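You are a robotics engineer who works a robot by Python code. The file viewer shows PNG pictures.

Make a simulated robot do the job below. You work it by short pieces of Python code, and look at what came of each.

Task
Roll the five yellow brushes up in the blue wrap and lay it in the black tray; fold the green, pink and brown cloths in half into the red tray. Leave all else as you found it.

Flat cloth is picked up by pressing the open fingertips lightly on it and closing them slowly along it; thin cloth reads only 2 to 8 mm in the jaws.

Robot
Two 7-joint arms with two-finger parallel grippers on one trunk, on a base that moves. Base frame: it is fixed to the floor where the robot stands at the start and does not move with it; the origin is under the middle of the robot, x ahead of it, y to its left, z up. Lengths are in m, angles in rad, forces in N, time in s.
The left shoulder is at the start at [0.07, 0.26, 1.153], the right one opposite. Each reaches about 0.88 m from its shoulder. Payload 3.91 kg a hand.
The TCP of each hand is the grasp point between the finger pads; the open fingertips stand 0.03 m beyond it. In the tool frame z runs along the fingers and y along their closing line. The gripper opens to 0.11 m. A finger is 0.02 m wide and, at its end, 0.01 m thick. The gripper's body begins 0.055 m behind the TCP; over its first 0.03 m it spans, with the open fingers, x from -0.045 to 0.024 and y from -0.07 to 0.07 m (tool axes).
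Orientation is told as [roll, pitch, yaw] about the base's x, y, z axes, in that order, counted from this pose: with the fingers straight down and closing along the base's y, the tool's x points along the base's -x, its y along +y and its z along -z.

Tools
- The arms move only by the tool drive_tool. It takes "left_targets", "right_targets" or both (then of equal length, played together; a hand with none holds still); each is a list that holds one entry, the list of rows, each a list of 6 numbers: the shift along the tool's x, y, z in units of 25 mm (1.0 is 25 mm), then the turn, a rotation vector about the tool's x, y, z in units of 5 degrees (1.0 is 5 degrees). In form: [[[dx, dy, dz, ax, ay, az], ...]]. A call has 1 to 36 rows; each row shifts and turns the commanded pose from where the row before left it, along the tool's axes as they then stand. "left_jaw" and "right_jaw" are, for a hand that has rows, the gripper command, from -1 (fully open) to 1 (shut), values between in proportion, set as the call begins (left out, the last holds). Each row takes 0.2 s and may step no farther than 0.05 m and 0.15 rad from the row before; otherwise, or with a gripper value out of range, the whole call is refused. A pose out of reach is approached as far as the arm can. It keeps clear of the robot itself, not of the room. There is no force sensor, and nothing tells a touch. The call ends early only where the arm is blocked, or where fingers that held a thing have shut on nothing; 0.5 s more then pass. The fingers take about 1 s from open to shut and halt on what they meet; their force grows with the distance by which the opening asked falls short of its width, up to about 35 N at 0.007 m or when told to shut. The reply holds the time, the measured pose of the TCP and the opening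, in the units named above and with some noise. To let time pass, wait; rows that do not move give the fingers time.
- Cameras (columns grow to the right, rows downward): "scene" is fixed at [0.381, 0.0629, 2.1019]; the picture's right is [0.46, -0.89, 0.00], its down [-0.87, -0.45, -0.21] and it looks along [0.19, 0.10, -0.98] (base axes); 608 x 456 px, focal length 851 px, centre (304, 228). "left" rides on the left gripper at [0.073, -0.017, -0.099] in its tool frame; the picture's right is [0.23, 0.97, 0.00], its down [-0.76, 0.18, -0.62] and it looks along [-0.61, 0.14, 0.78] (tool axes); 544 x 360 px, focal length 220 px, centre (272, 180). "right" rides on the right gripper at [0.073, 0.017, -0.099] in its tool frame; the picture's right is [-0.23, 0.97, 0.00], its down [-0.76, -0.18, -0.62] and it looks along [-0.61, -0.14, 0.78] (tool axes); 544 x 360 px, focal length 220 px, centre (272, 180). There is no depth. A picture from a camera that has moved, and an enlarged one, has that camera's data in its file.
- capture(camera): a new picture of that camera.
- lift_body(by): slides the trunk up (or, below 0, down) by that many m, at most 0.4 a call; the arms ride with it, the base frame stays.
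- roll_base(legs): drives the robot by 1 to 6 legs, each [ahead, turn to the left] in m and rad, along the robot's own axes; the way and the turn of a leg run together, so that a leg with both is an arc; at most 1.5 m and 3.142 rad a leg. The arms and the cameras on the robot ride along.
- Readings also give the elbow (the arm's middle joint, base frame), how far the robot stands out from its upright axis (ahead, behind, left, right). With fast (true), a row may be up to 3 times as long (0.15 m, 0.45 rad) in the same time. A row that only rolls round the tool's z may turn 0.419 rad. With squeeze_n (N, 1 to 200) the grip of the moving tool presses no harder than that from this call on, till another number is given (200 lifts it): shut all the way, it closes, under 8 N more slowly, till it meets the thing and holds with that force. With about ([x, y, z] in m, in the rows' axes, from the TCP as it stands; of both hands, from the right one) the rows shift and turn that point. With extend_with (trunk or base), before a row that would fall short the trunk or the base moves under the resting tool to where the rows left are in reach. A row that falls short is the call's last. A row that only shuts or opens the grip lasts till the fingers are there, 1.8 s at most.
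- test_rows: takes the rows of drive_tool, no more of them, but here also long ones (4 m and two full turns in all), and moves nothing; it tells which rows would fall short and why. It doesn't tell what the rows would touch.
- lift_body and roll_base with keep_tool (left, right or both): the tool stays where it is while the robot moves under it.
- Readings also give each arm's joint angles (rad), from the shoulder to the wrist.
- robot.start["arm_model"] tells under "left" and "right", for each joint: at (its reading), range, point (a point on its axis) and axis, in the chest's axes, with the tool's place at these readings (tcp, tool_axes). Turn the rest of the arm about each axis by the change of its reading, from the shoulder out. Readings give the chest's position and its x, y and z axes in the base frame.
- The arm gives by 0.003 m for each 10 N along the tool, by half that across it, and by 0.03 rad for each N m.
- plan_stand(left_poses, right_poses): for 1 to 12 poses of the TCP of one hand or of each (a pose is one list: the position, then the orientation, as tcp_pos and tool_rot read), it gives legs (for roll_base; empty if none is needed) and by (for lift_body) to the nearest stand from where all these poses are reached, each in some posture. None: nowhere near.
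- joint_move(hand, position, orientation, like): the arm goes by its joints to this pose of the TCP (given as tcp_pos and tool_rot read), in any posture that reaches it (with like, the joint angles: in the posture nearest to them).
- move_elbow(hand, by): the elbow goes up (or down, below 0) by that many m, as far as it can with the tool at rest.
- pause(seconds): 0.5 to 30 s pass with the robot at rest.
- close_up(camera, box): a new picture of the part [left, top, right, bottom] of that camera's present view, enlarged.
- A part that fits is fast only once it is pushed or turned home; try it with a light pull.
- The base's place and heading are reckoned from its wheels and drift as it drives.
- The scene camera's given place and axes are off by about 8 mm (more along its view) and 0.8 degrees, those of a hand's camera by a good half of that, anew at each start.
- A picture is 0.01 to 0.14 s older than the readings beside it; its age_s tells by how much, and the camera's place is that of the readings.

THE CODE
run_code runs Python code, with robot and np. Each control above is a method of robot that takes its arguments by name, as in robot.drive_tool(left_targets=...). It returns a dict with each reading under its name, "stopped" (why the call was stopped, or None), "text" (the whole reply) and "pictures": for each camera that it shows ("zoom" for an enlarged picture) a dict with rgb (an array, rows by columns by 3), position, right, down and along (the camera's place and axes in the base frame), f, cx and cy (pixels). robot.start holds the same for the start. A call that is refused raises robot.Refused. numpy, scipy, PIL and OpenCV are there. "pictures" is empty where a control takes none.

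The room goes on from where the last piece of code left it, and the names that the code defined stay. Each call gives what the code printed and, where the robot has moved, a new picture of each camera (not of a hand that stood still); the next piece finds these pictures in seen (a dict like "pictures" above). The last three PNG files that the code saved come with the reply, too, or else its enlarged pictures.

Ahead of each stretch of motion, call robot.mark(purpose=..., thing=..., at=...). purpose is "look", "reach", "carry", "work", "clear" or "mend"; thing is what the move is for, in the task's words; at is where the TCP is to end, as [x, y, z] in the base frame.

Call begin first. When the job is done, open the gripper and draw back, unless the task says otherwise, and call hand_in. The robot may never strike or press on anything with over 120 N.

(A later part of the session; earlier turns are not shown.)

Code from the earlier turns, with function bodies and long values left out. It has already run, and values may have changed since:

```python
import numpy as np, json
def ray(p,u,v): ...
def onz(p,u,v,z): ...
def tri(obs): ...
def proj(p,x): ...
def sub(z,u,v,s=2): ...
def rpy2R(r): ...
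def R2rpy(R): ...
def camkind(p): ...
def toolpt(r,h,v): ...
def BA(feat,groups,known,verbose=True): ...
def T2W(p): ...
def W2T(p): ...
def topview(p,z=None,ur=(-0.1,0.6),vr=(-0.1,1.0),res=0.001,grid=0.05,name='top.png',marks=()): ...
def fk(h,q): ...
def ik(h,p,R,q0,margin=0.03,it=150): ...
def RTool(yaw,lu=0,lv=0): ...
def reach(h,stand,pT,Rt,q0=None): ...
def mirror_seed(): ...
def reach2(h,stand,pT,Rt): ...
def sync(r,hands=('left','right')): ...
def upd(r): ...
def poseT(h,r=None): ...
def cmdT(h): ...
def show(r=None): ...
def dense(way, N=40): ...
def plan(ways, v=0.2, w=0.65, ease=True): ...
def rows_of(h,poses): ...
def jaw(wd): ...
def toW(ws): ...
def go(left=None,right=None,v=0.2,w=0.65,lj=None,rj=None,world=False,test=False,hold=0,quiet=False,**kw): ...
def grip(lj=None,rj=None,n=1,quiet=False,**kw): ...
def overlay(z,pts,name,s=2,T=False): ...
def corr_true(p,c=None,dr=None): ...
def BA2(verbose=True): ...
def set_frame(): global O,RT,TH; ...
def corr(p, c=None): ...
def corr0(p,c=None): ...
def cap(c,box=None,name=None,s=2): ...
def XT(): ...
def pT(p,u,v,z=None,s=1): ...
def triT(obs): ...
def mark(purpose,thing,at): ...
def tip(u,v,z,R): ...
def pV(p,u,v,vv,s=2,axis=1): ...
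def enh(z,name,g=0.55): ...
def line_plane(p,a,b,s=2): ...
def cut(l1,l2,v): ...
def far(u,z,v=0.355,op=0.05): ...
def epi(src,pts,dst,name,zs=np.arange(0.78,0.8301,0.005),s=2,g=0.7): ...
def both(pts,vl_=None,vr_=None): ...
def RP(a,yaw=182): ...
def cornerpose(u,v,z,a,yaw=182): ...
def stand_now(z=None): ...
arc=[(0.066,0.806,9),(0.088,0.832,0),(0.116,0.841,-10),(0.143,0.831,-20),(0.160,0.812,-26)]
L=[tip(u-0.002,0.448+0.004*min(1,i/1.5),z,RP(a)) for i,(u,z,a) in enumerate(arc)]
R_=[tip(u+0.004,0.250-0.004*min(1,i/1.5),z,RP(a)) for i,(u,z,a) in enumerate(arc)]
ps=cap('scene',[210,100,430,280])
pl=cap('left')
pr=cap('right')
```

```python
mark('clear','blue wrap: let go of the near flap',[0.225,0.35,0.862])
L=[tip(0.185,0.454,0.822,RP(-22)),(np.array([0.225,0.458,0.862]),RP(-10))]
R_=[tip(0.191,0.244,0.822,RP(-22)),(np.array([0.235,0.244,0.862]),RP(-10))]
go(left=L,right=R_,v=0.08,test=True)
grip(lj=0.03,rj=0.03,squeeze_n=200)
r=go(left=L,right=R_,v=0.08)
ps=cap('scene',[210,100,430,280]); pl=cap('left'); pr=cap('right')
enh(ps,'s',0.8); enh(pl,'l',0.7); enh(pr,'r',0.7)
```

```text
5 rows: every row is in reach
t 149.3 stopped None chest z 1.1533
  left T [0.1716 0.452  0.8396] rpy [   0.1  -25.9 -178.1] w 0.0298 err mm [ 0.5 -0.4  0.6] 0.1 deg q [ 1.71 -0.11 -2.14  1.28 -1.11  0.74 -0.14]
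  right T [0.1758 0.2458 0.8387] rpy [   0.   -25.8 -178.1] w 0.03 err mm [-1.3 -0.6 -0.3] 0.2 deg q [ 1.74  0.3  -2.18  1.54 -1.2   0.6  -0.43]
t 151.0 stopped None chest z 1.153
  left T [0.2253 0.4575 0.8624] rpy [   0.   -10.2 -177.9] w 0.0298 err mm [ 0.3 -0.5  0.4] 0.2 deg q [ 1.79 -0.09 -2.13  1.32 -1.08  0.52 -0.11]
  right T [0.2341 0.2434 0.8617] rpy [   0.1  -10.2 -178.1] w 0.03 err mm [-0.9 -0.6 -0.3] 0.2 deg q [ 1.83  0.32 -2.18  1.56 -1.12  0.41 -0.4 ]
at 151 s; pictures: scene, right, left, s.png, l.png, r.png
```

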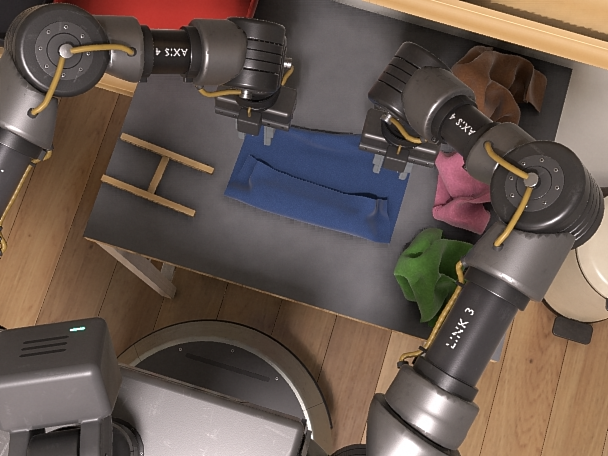

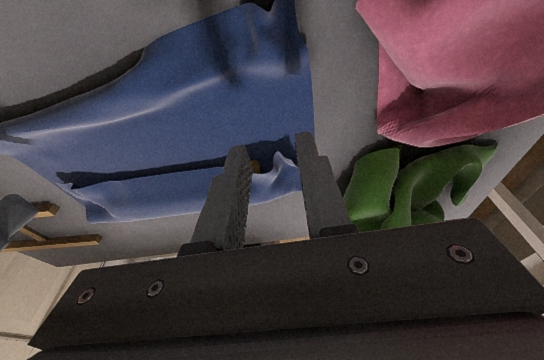

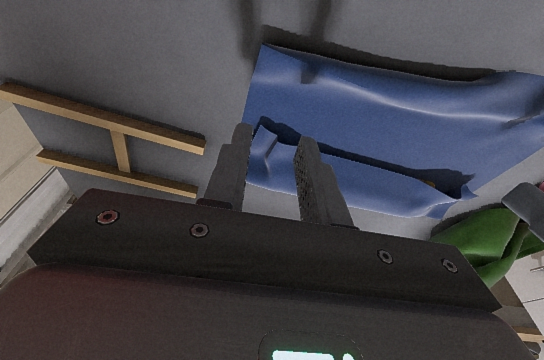

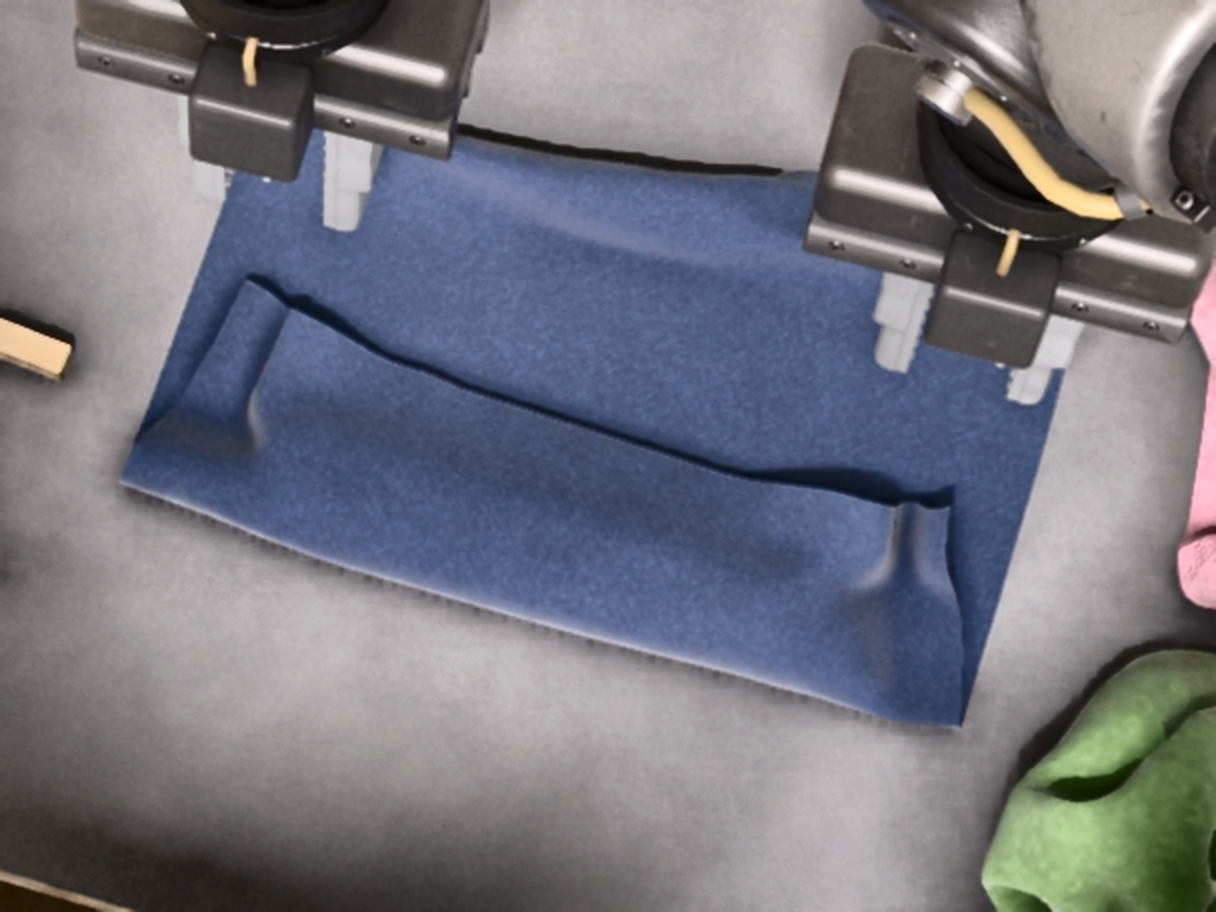

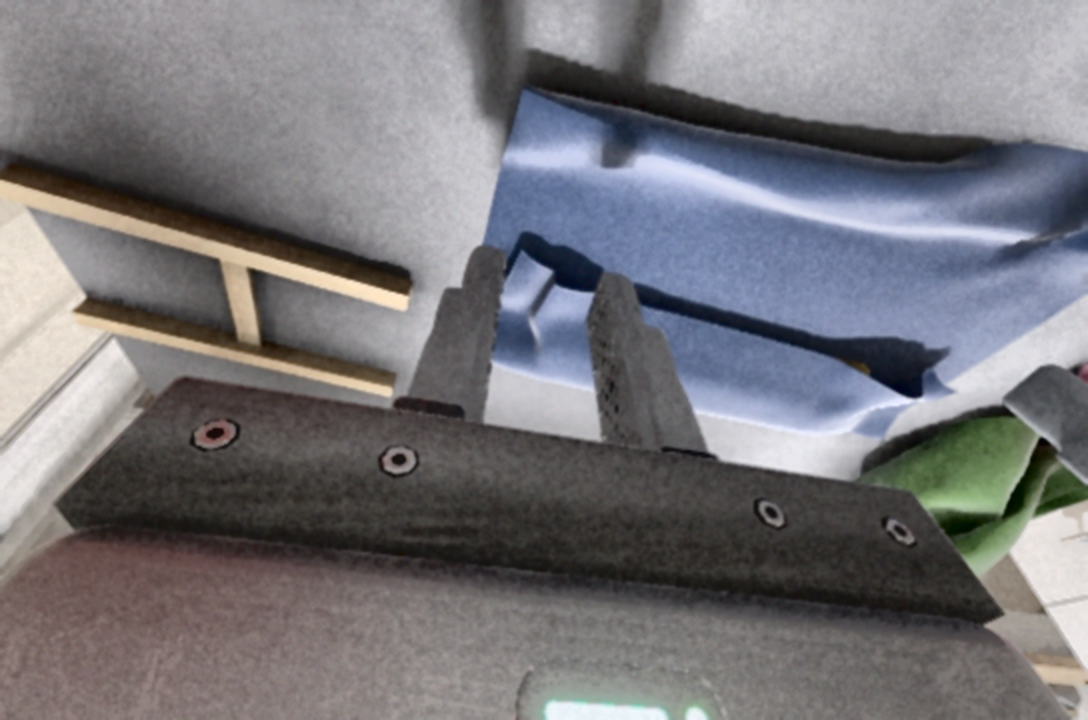

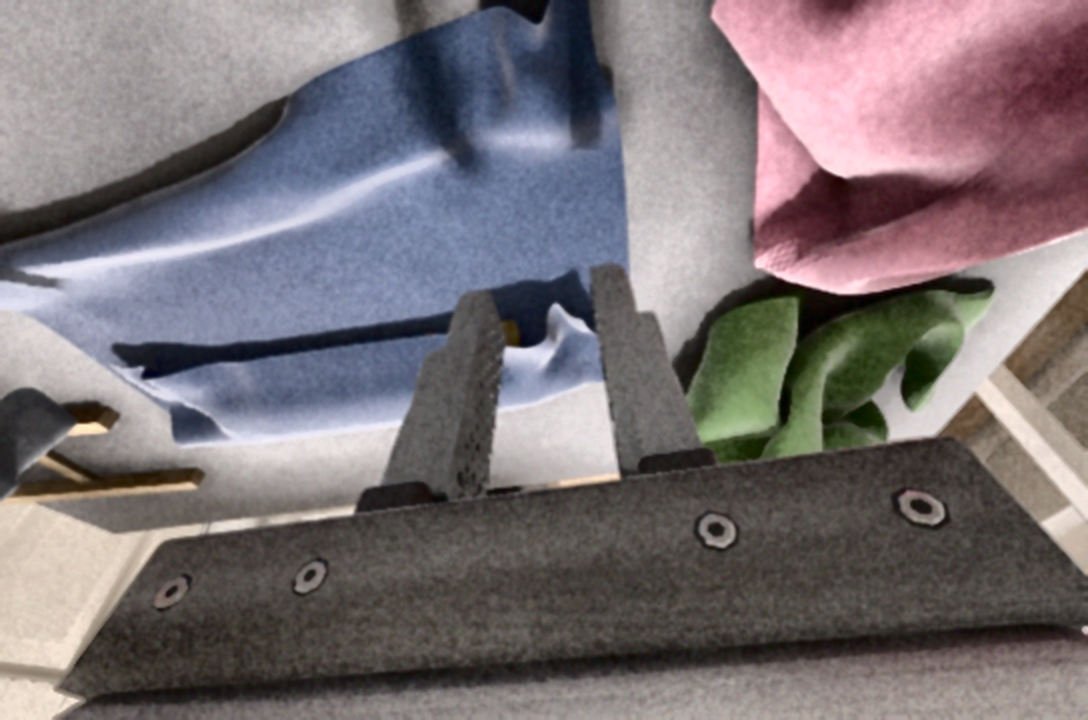

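```python
for z in (0.781,0.787,0.793):
    print(z,'L corner',pT(pl,525,90,z,2).round(4),'L mid',pT(pl,640,122,z,2).round(4),'L side',pT(pl,503,160,z,2).round(4), 'R tipnotch',pT(pr,545,22,z,2).round(4),pT(pr,495,7,z,2).round(4),'R side',pT(pr,590,5,z,2).round(4),pT(pr,620,150,z,2).round(4))
topview(ps,z=0.79,ur=(0.05,0.32),vr=(0.18,0.52),res=0.0003,grid=0.02,name='top.png')
topview(pl,z=0.787,ur=(0.05,0.32),vr=(0.18,0.52),res=0.0003,grid=0.02,name='topl.png')
topview(pr,z=0.782,ur=(0.05,0.32),vr=(0.18,0.52),res=0.0003,grid=0.02,name='topr.png');
```

```text
0.781 L corner [0.2571 0.4788 0.781 ] L mid [0.2582 0.4375 0.781 ] L side [0.2319 0.4815 0.781 ] R tipnotch [0.2914 0.2298 0.781 ] [0.2975 0.243  0.781 ] R side [0.2927 0.2166 0.781 ] [0.2502 0.2107 0.781 ]
0.787 L corner [0.259  0.4788 0.787 ] L mid [0.2601 0.439  0.787 ] L side [0.2347 0.4814 0.787 ] R tipnotch [0.2926 0.2298 0.787 ] [0.2985 0.2425 0.787 ] R side [0.2939 0.2171 0.787 ] [0.253  0.2114 0.787 ]
0.793 L corner [0.2609 0.4788 0.793 ] L mid [0.2619 0.4405 0.793 ] L side [0.2375 0.4813 0.793 ] R tipnotch [0.2938 0.2298 0.793 ] [0.2995 0.242  0.793 ] R side [0.295  0.2176 0.793 ] [0.2558 0.2121 0.793 ]
at 151 s; pictures: top.png, topl.png, topr.png
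```

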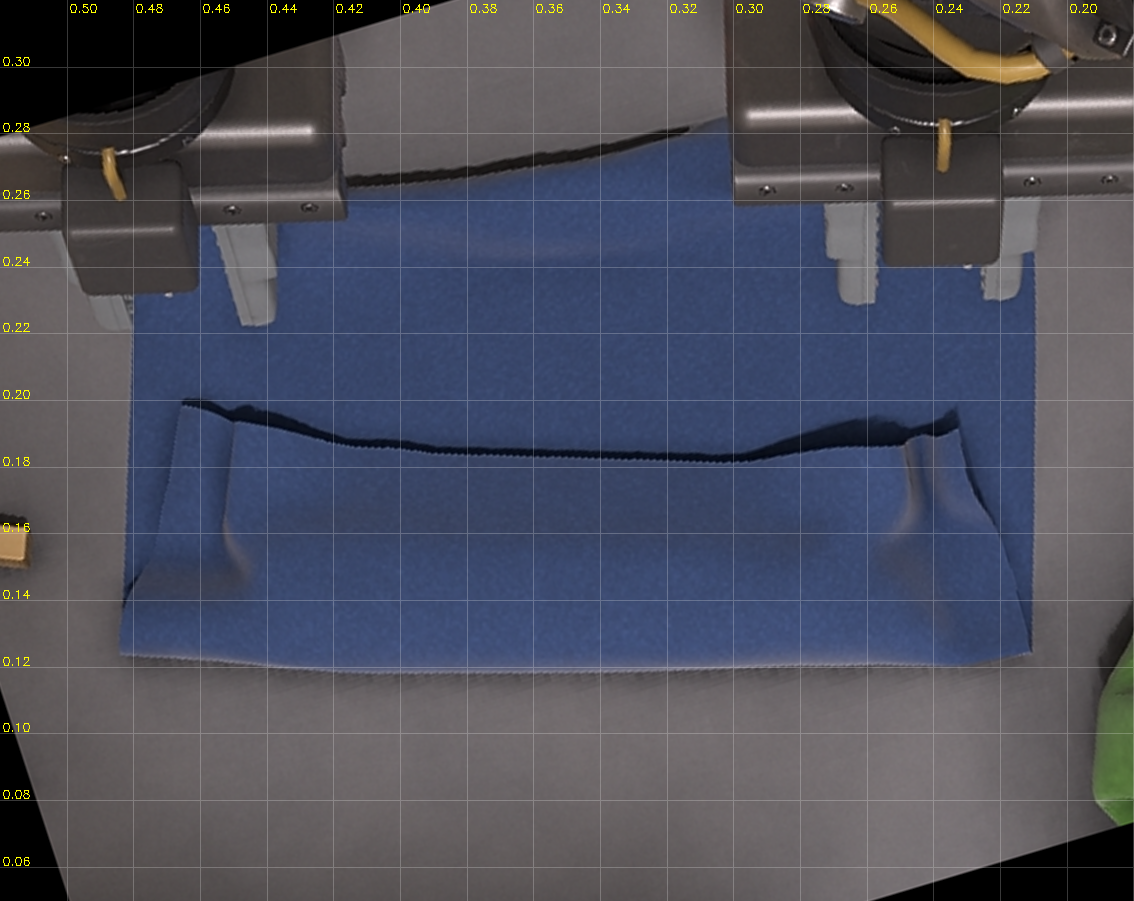

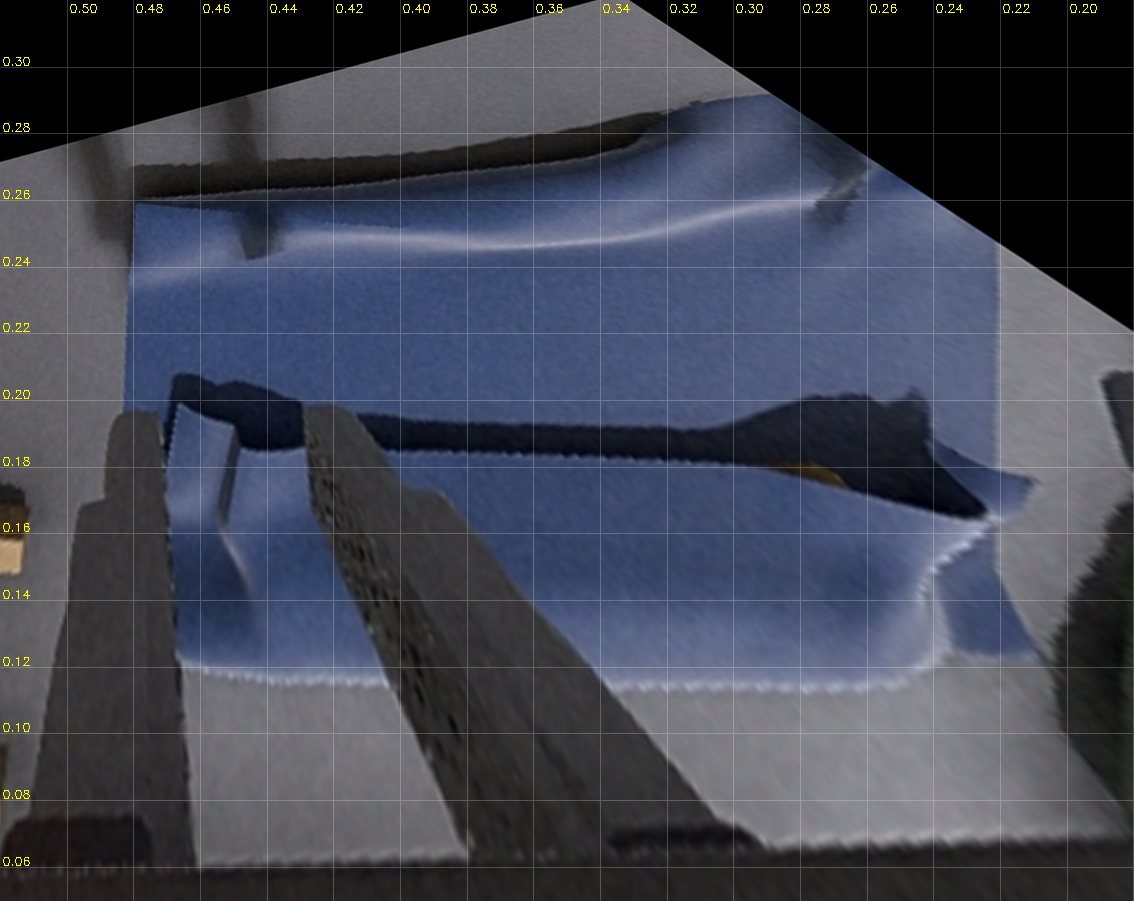

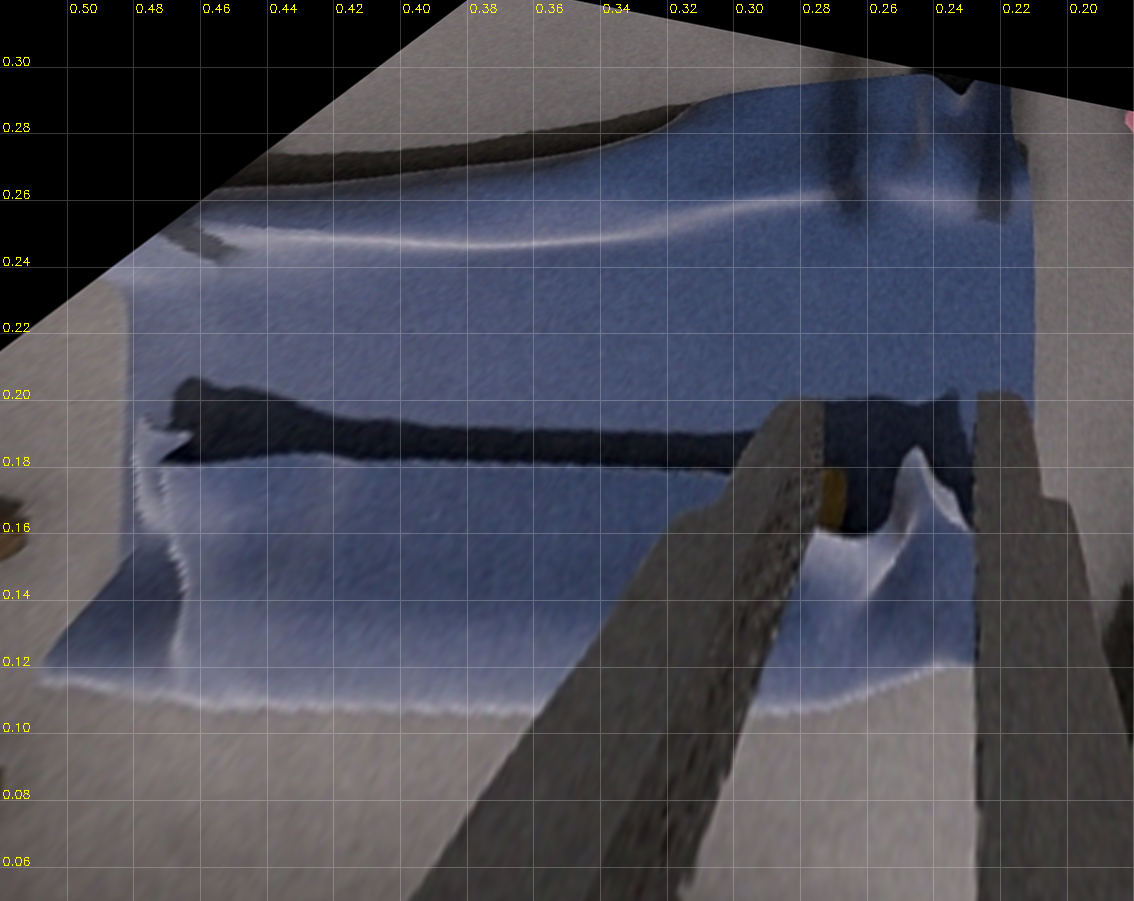

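```python
a0=-8
Lp=cornerpose(0.257,0.453,0.7802,a0); Rp=cornerpose(0.295,0.245,0.7795,a0)
Lh=(Lp[0]+[0,0,0.02],Lp[1]); Rh=(Rp[0]+[0,0,0.02],Rp[1])
print(Lp[0],Rp[0])
def arcpath(u0,v0,rad,ue,dv):
    hu,hz=0.181,0.782
    return [tip(hu+rad*0.80,v0+dv*0.5,hz+rad*0.58,RP(-5)),tip(hu+rad*0.35,v0+dv,hz+rad*0.92,RP(0)),tip(hu-rad*0.2,v0+dv,hz+rad*0.95,RP(10)),tip((hu-rad*0.2+ue)/2-0.006,v0+dv,(hz+rad*0.95+0.815)/2+0.006,RP(20)),tip(ue,v0+dv,0.815,RP(26))]
La=arcpath(0.247,0.453,0.066,0.131,0.003); Ra=arcpath(0.285,0.245,0.104,0.093,-0.003)
for l,r_ in zip(La,Ra): print(l[0].round(3),r_[0].round(3))
go(left=[Lh,Lp]+La,right=[Rh,Rp]+Ra,v=0.08,test=True)
```

```text
[0.2513 0.4528 0.8113] [0.2893 0.2448 0.8106]
[0.236 0.455 0.85 ] [0.267 0.244 0.872]
[0.204 0.456 0.873] [0.217 0.242 0.908]
[0.163 0.456 0.874] [0.155 0.242 0.91 ]
[0.133 0.456 0.864] [0.11  0.242 0.882]
[0.118 0.456 0.842] [0.08  0.242 0.842]
25 rows: right hand would fall short: row 23, 24, 25 (row 23: joint 3, 4 at its end (1 is at the shoulder); short by 0.007 m and 0.017 rad; the last pose is in reach with the trunk moved by 0.05 m; with extend_with the robot looks for a place from which the rows are in reach)
at 151 s; pictures: scene
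```

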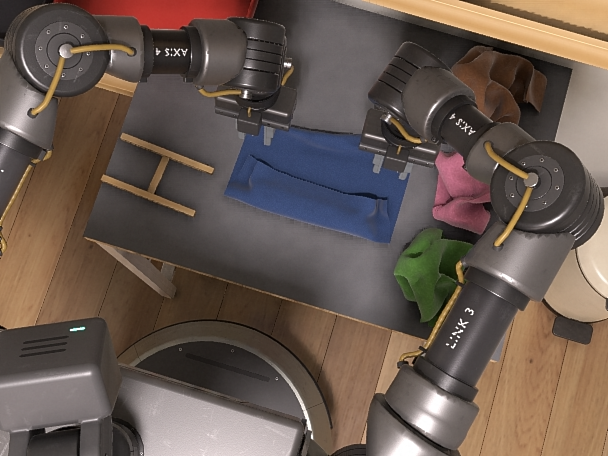

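```python
mark('reach','blue wrap: far corners',[0.27,0.35,0.811])
r=go(left=[Lh,Lp],right=[Rh,Rp],v=[0.1,0.04],lj=0.036,rj=0.036,squeeze_n=200)
r=grip(lj=0,rj=0,n=13,squeeze_n=7.5)
ps=cap('scene',[210,100,430,280]); pl=cap('left'); pr=cap('right')
enh(ps,'s',0.8); enh(pl,'l',0.7); enh(pr,'r',0.7)
```

```text
t 152.7 stopped None chest z 1.1522
  left T [0.2514 0.4529 0.8125] rpy [  -0.1   -8.2 -177.9] w 0.0358 err mm [0.1 0.1 1.2] 0.2 deg q [ 1.69 -0.15 -2.22  1.14 -1.03  0.51 -0.18]
  right T [0.2879 0.2438 0.8121] rpy [  -0.1   -7.7 -178.1] w 0.036 err mm [-1.4 -1.   1.5] 0.3 deg q [ 1.69  0.24 -2.2   1.25 -1.1   0.41 -0.57]
t 157.9 stopped None chest z 1.1522
  left T [0.2514 0.4509 0.8135] rpy [   0.2   -8.2 -178.2] w 0.0016 err mm [ 0.1 -1.9  2.2] 0.3 deg q [ 1.69 -0.15 -2.21  1.14 -1.03  0.51 -0.19]
  right T [0.288  0.2453 0.8121] rpy [  -0.5   -7.8 -177.9] w 0.0022 err mm [-1.3  0.5  1.5] 0.6 deg q [ 1.69  0.23 -2.2   1.24 -1.1   0.42 -0.57]
at 158 s; pictures: scene, right, left, s.png, l.png, r.png
```

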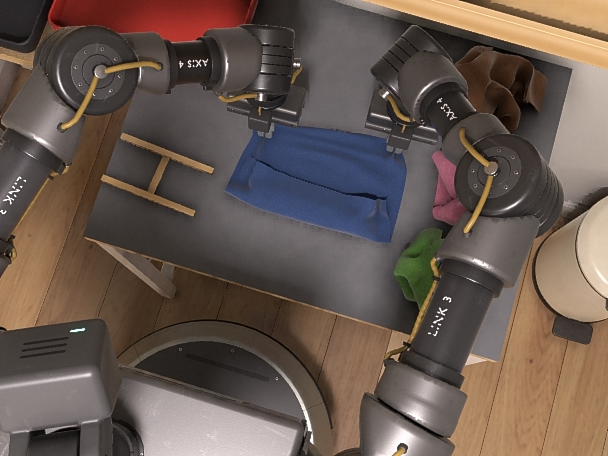

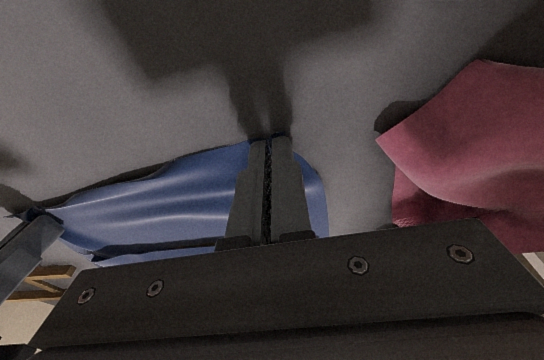

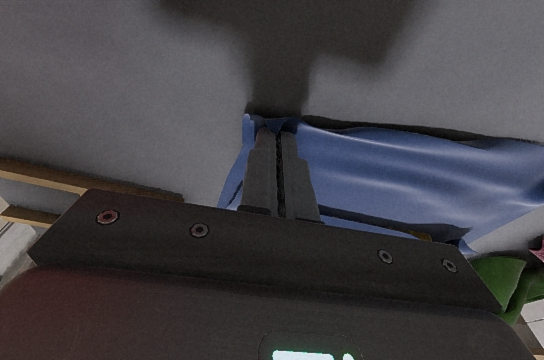

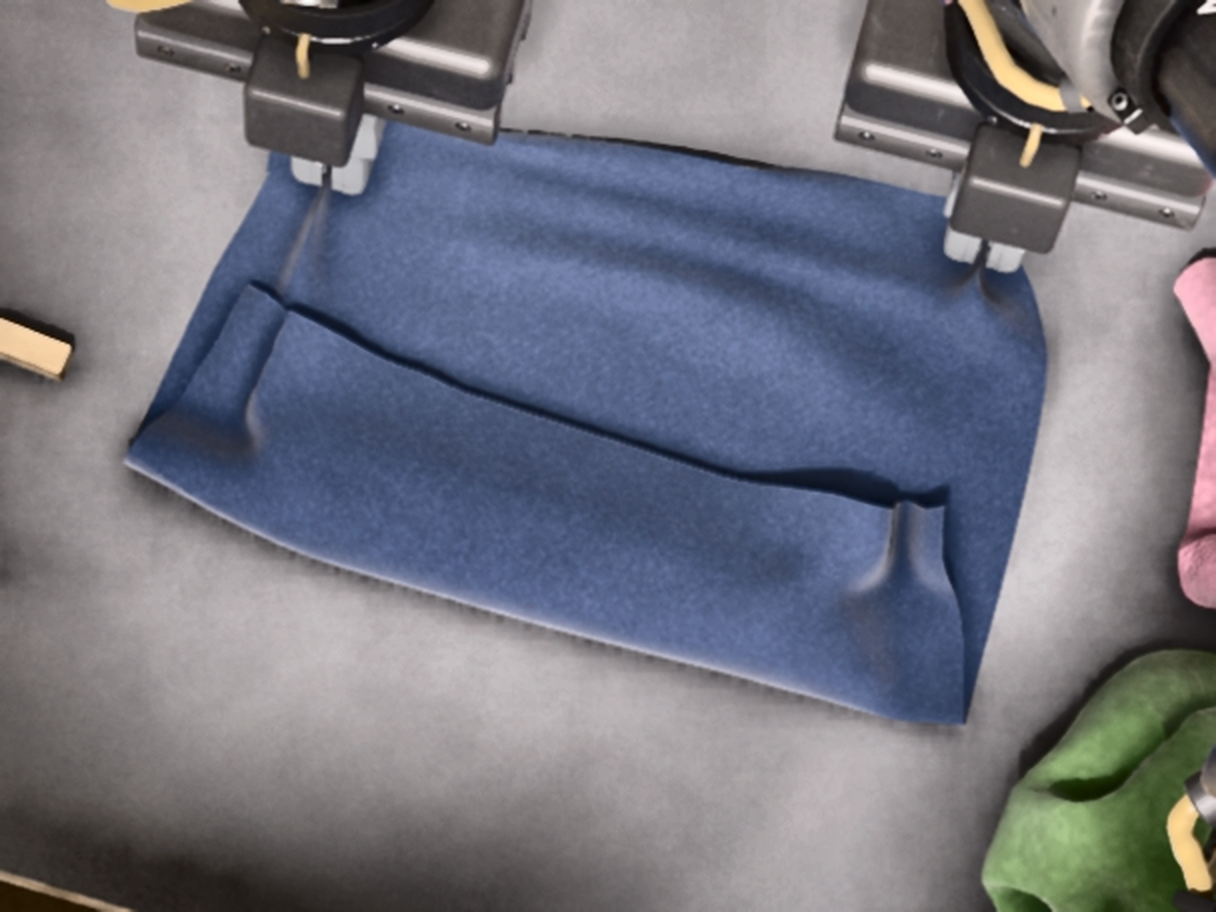

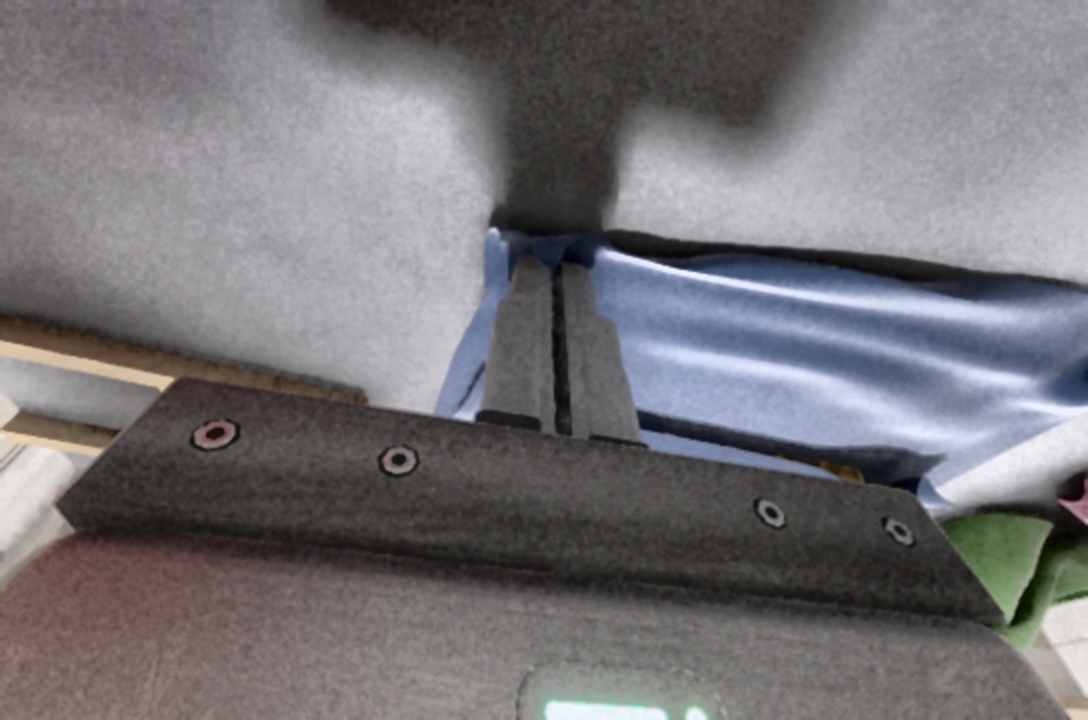

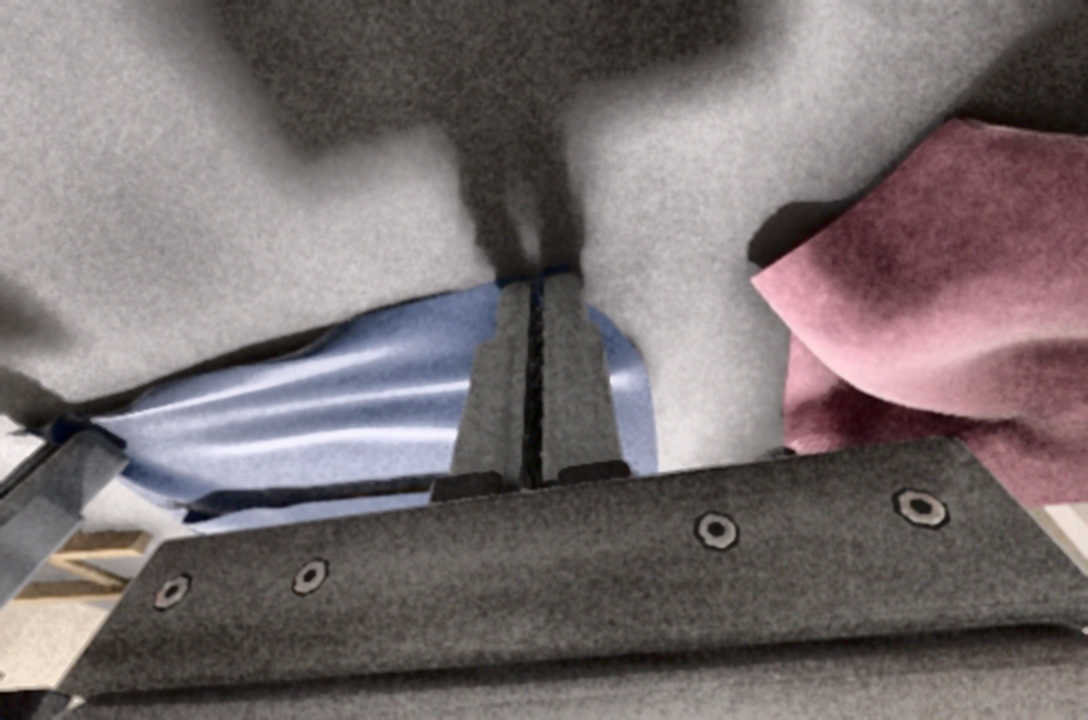

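```python
def arcpath(v0,rad,ue,leans):
    hu,hz=0.181,0.782
    P=[(hu+rad*0.82,hz+rad*0.55),(hu+rad*0.35,hz+rad*0.92),(hu-rad*0.2,hz+rad*0.96),((hu-rad*0.2+ue)/2-0.006,(hz+rad*0.96+0.815)/2+0.006),(ue,0.815)]
    return [tip(u,v0,z,RP(a)) for (u,z),a in zip(P,leans)]
La=arcpath(0.451,0.067,0.131,[-5,3,14,25,32]); Ra=arcpath(0.246,0.103,0.093,[-5,0,6,12,17])
go(left=La,right=Ra,v=0.08,test=True)
mark('work','blue wrap: bring the tail over the bundle',[0.10,0.35,0.842])
r=go(left=La[:3],right=Ra[:3],v=0.09,lj=0,rj=0,squeeze_n=13)
ps=cap('scene',[210,100,430,280]); pl=cap('left'); pr=cap('right')
enh(ps,'s',0.8); enh(pl,'l',0.7); enh(pr,'r',0.7)
```

```text
19 rows: every row is in reach
t 160.8 stopped None chest z 1.1529
  left T [0.1601 0.4494 0.8768] rpy [   0.5   14.  -178.2] w 0.0016 err mm [-0.2 -1.3  1.4] 0.6 deg q [ 1.89 -0.08 -2.04  1.92 -1.09 -0.09  0.41]
  right T [0.1562 0.2472 0.9109] rpy [  -0.4    6.3 -178.2] w 0.0022 err mm [-1.1  1.3  0.2] 0.5 deg q [ 1.93  0.49 -2.02  2.17 -1.17  0.    0.03]
at 161 s; pictures: scene, right, left, s.png, l.png, r.png
```

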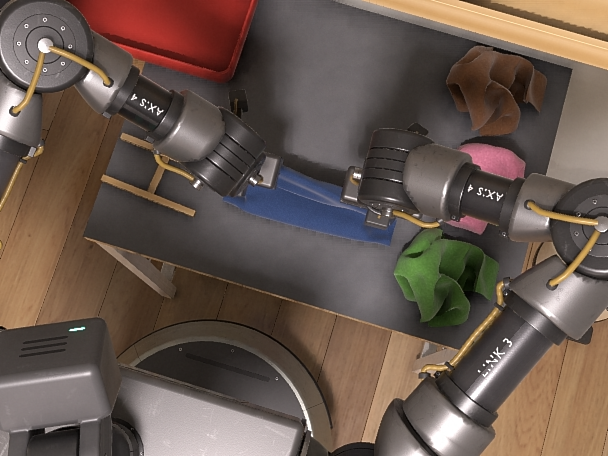

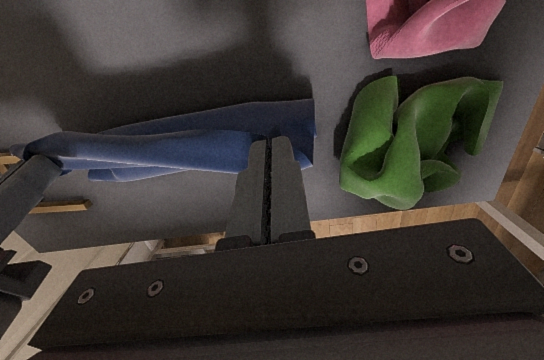

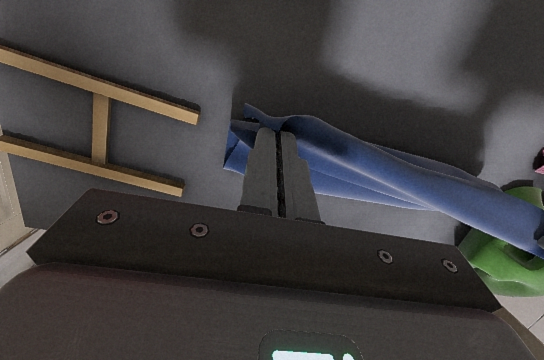

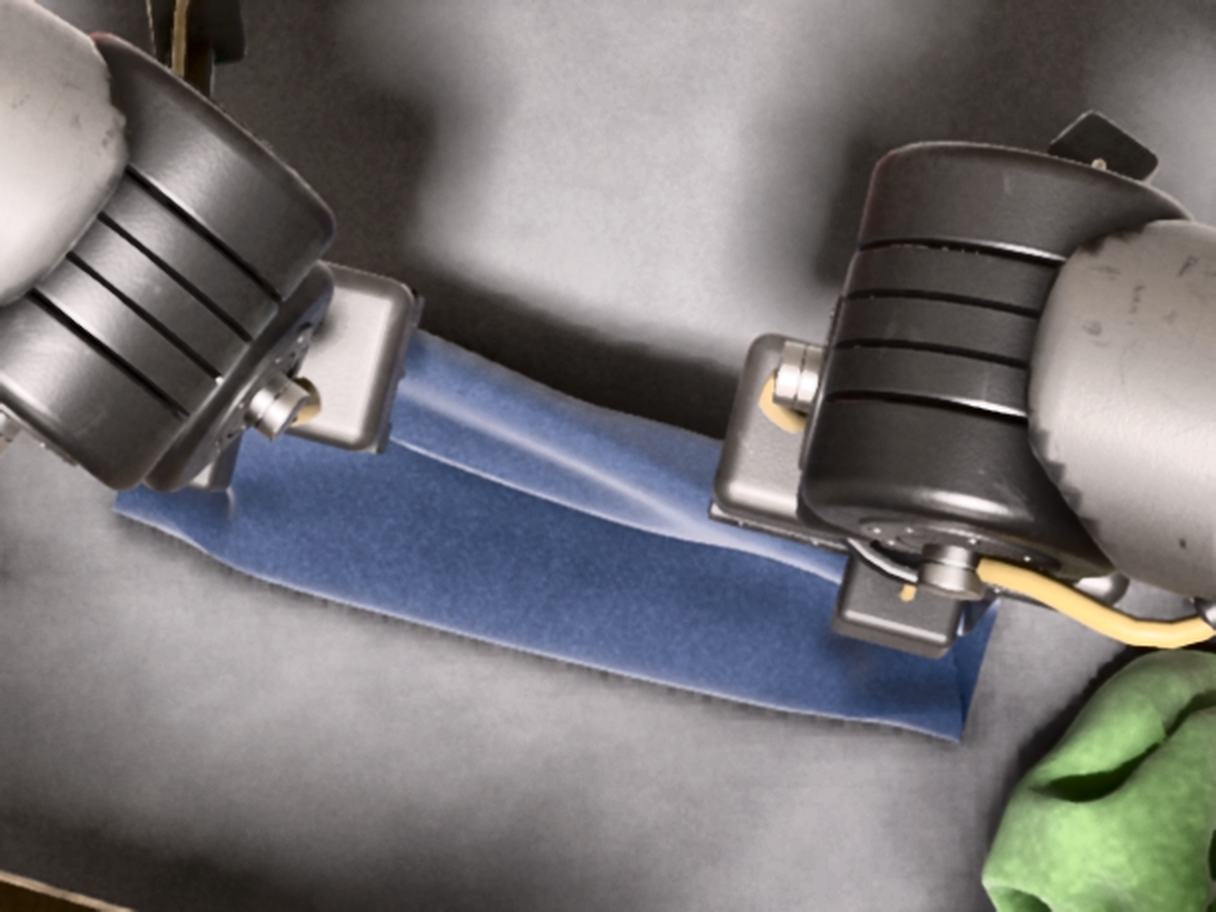

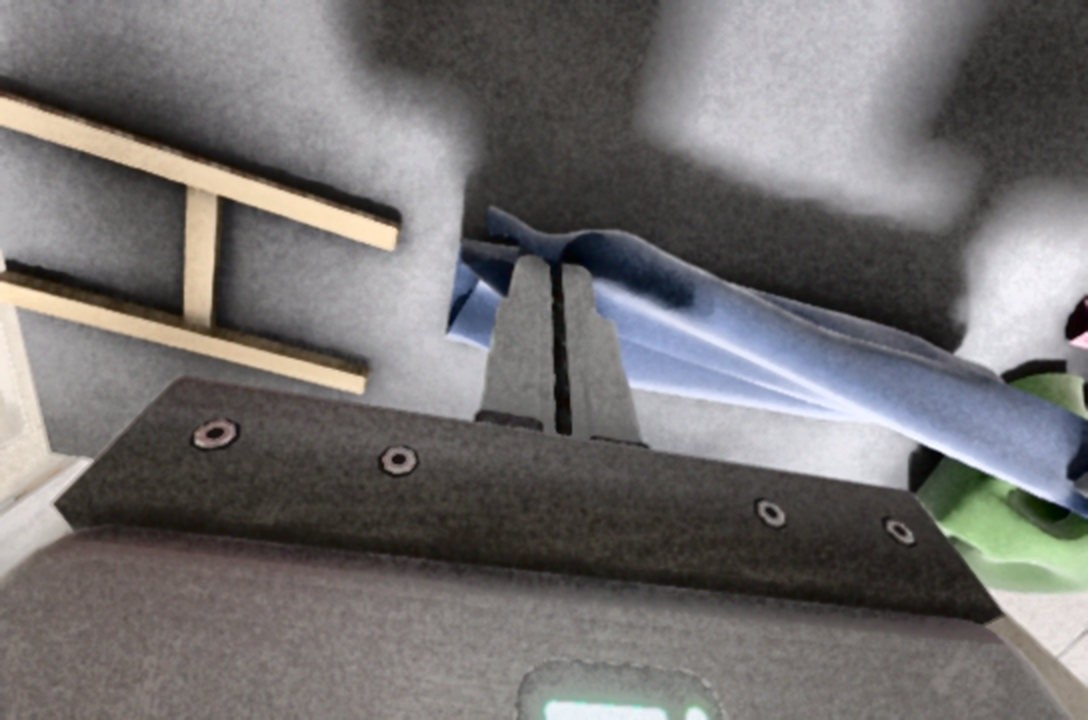

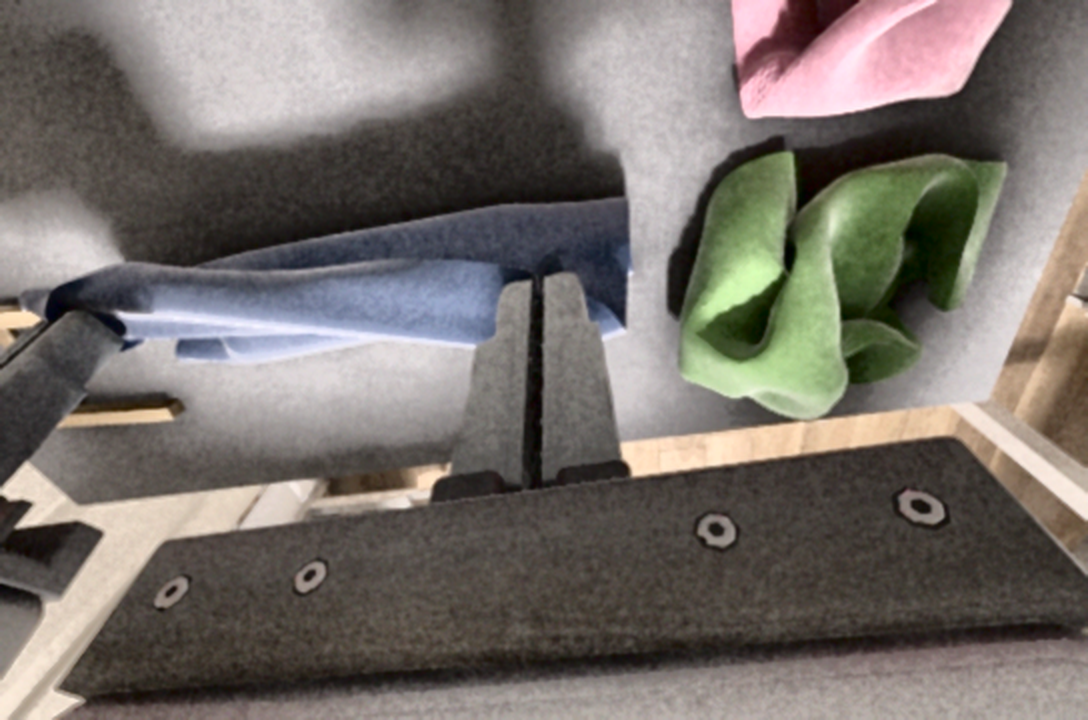

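```python
mark('mend','blue wrap: lay the tail back with its hem open',[0.215,0.35,0.82])
L=[tip(u,0.451,z,RP(a)) for u,z,a in [(0.212,0.840,20),(0.236,0.822,24),(0.226,0.802,24),(0.222,0.790,22)]]
R_=[tip(u,0.247,z,RP(a)) for u,z,a in [(0.232,0.868,12),(0.267,0.836,16),(0.260,0.810,16),(0.258,0.795,16)]]
go(left=L,right=R_,v=0.08,test=True)
r=go(left=L,right=R_,v=[0.09,0.09,0.05,0.05])
ps=cap('scene',[210,100,430,280]); pl=cap('left'); pr=cap('right')
enh(ps,'s',0.8); enh(pl,'l',0.7); enh(pr,'r',0.7)
```

```text
11 rows: every row is in reach
t 163.5 stopped None chest z 1.1535
  left T [0.2111 0.4503 0.8182] rpy [  -0.1   22.  -178.1] w 0.0016 err mm [ 0.4 -0.3  0.4] 0.1 deg q [ 1.77 -0.13 -2.18  1.74 -1.03 -0.28  0.31]
  right T [0.2485 0.2471 0.8237] rpy [  -0.3   15.9 -178.1] w 0.002 err mm [-1.2  0.4 -0.1] 0.3 deg q [ 1.72  0.45 -2.09  1.85 -1.02 -0.26 -0.24]
at 164 s; pictures: scene, right, left, s.png, l.png, r.png
```

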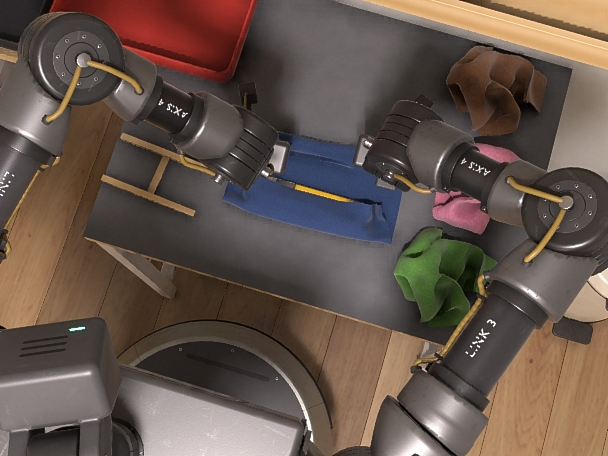

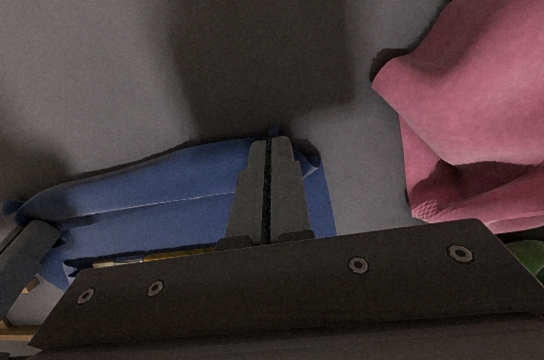

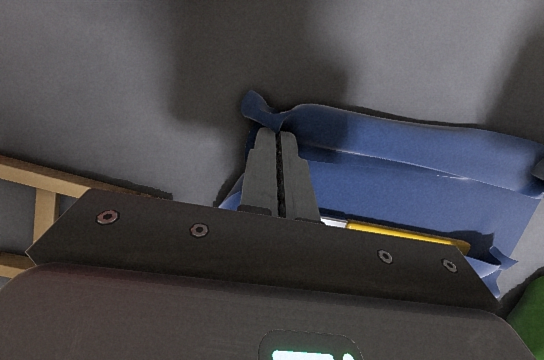

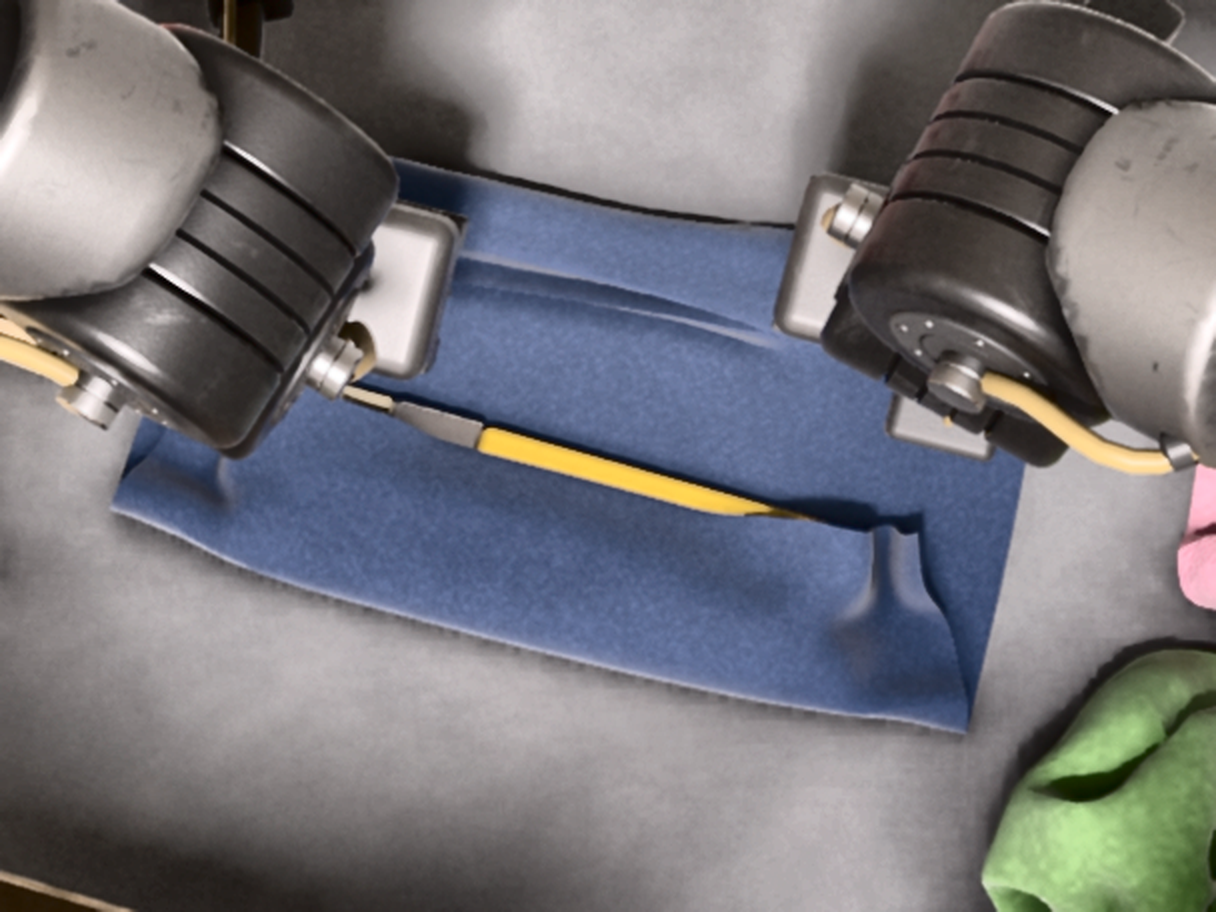

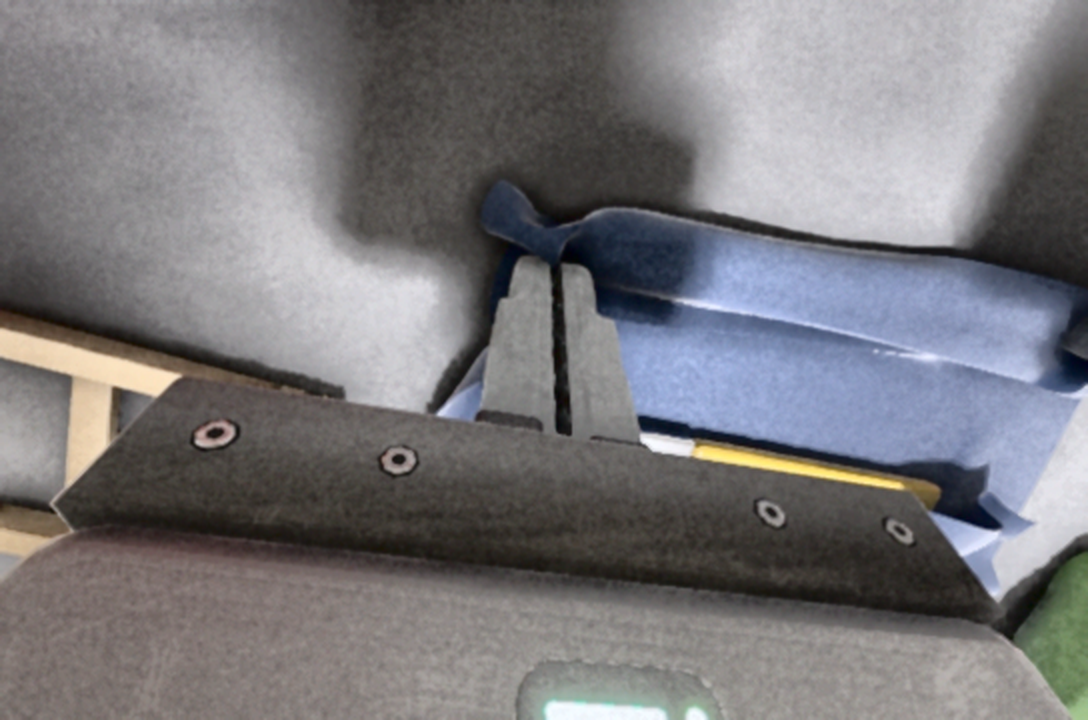

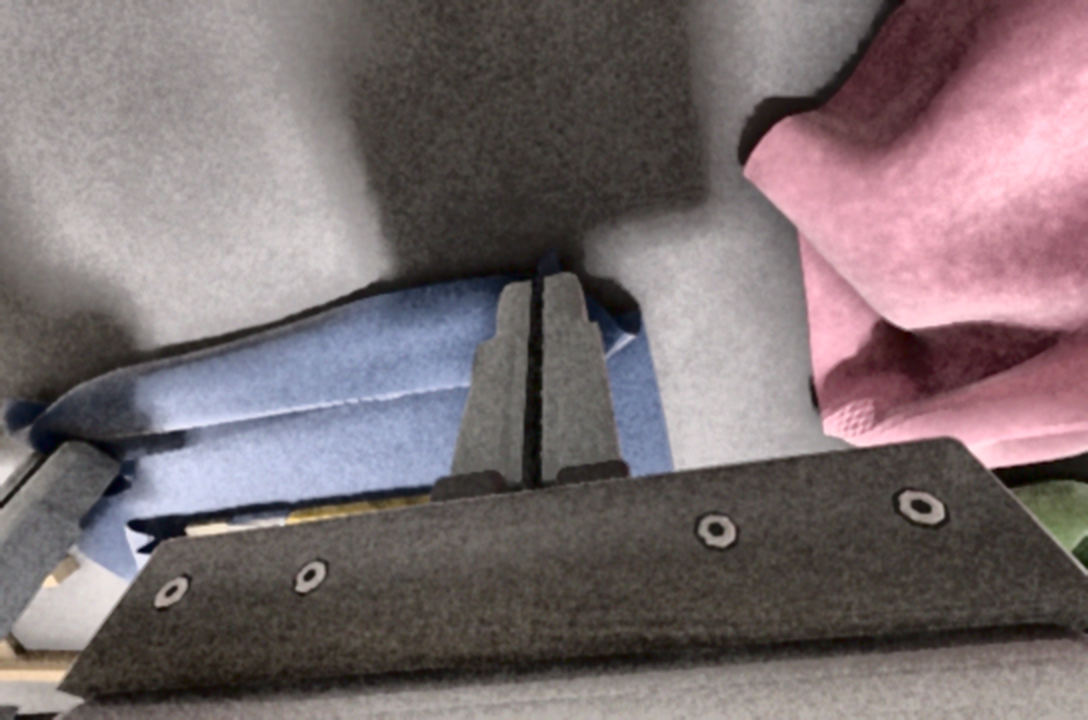

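```python
zl=cap('left',[220,70,400,190]); zr=cap('right',[0,120,220,266])
enh(zl,'zl',0.55); enh(zr,'zr',0.55)
topview(pl,z=0.786,ur=(0.14,0.32),vr=(0.2,0.52),res=0.0003,grid=0.02,name='topl.png');
```

```text
at 164 s; pictures: zl.png, zr.png, topl.png
```

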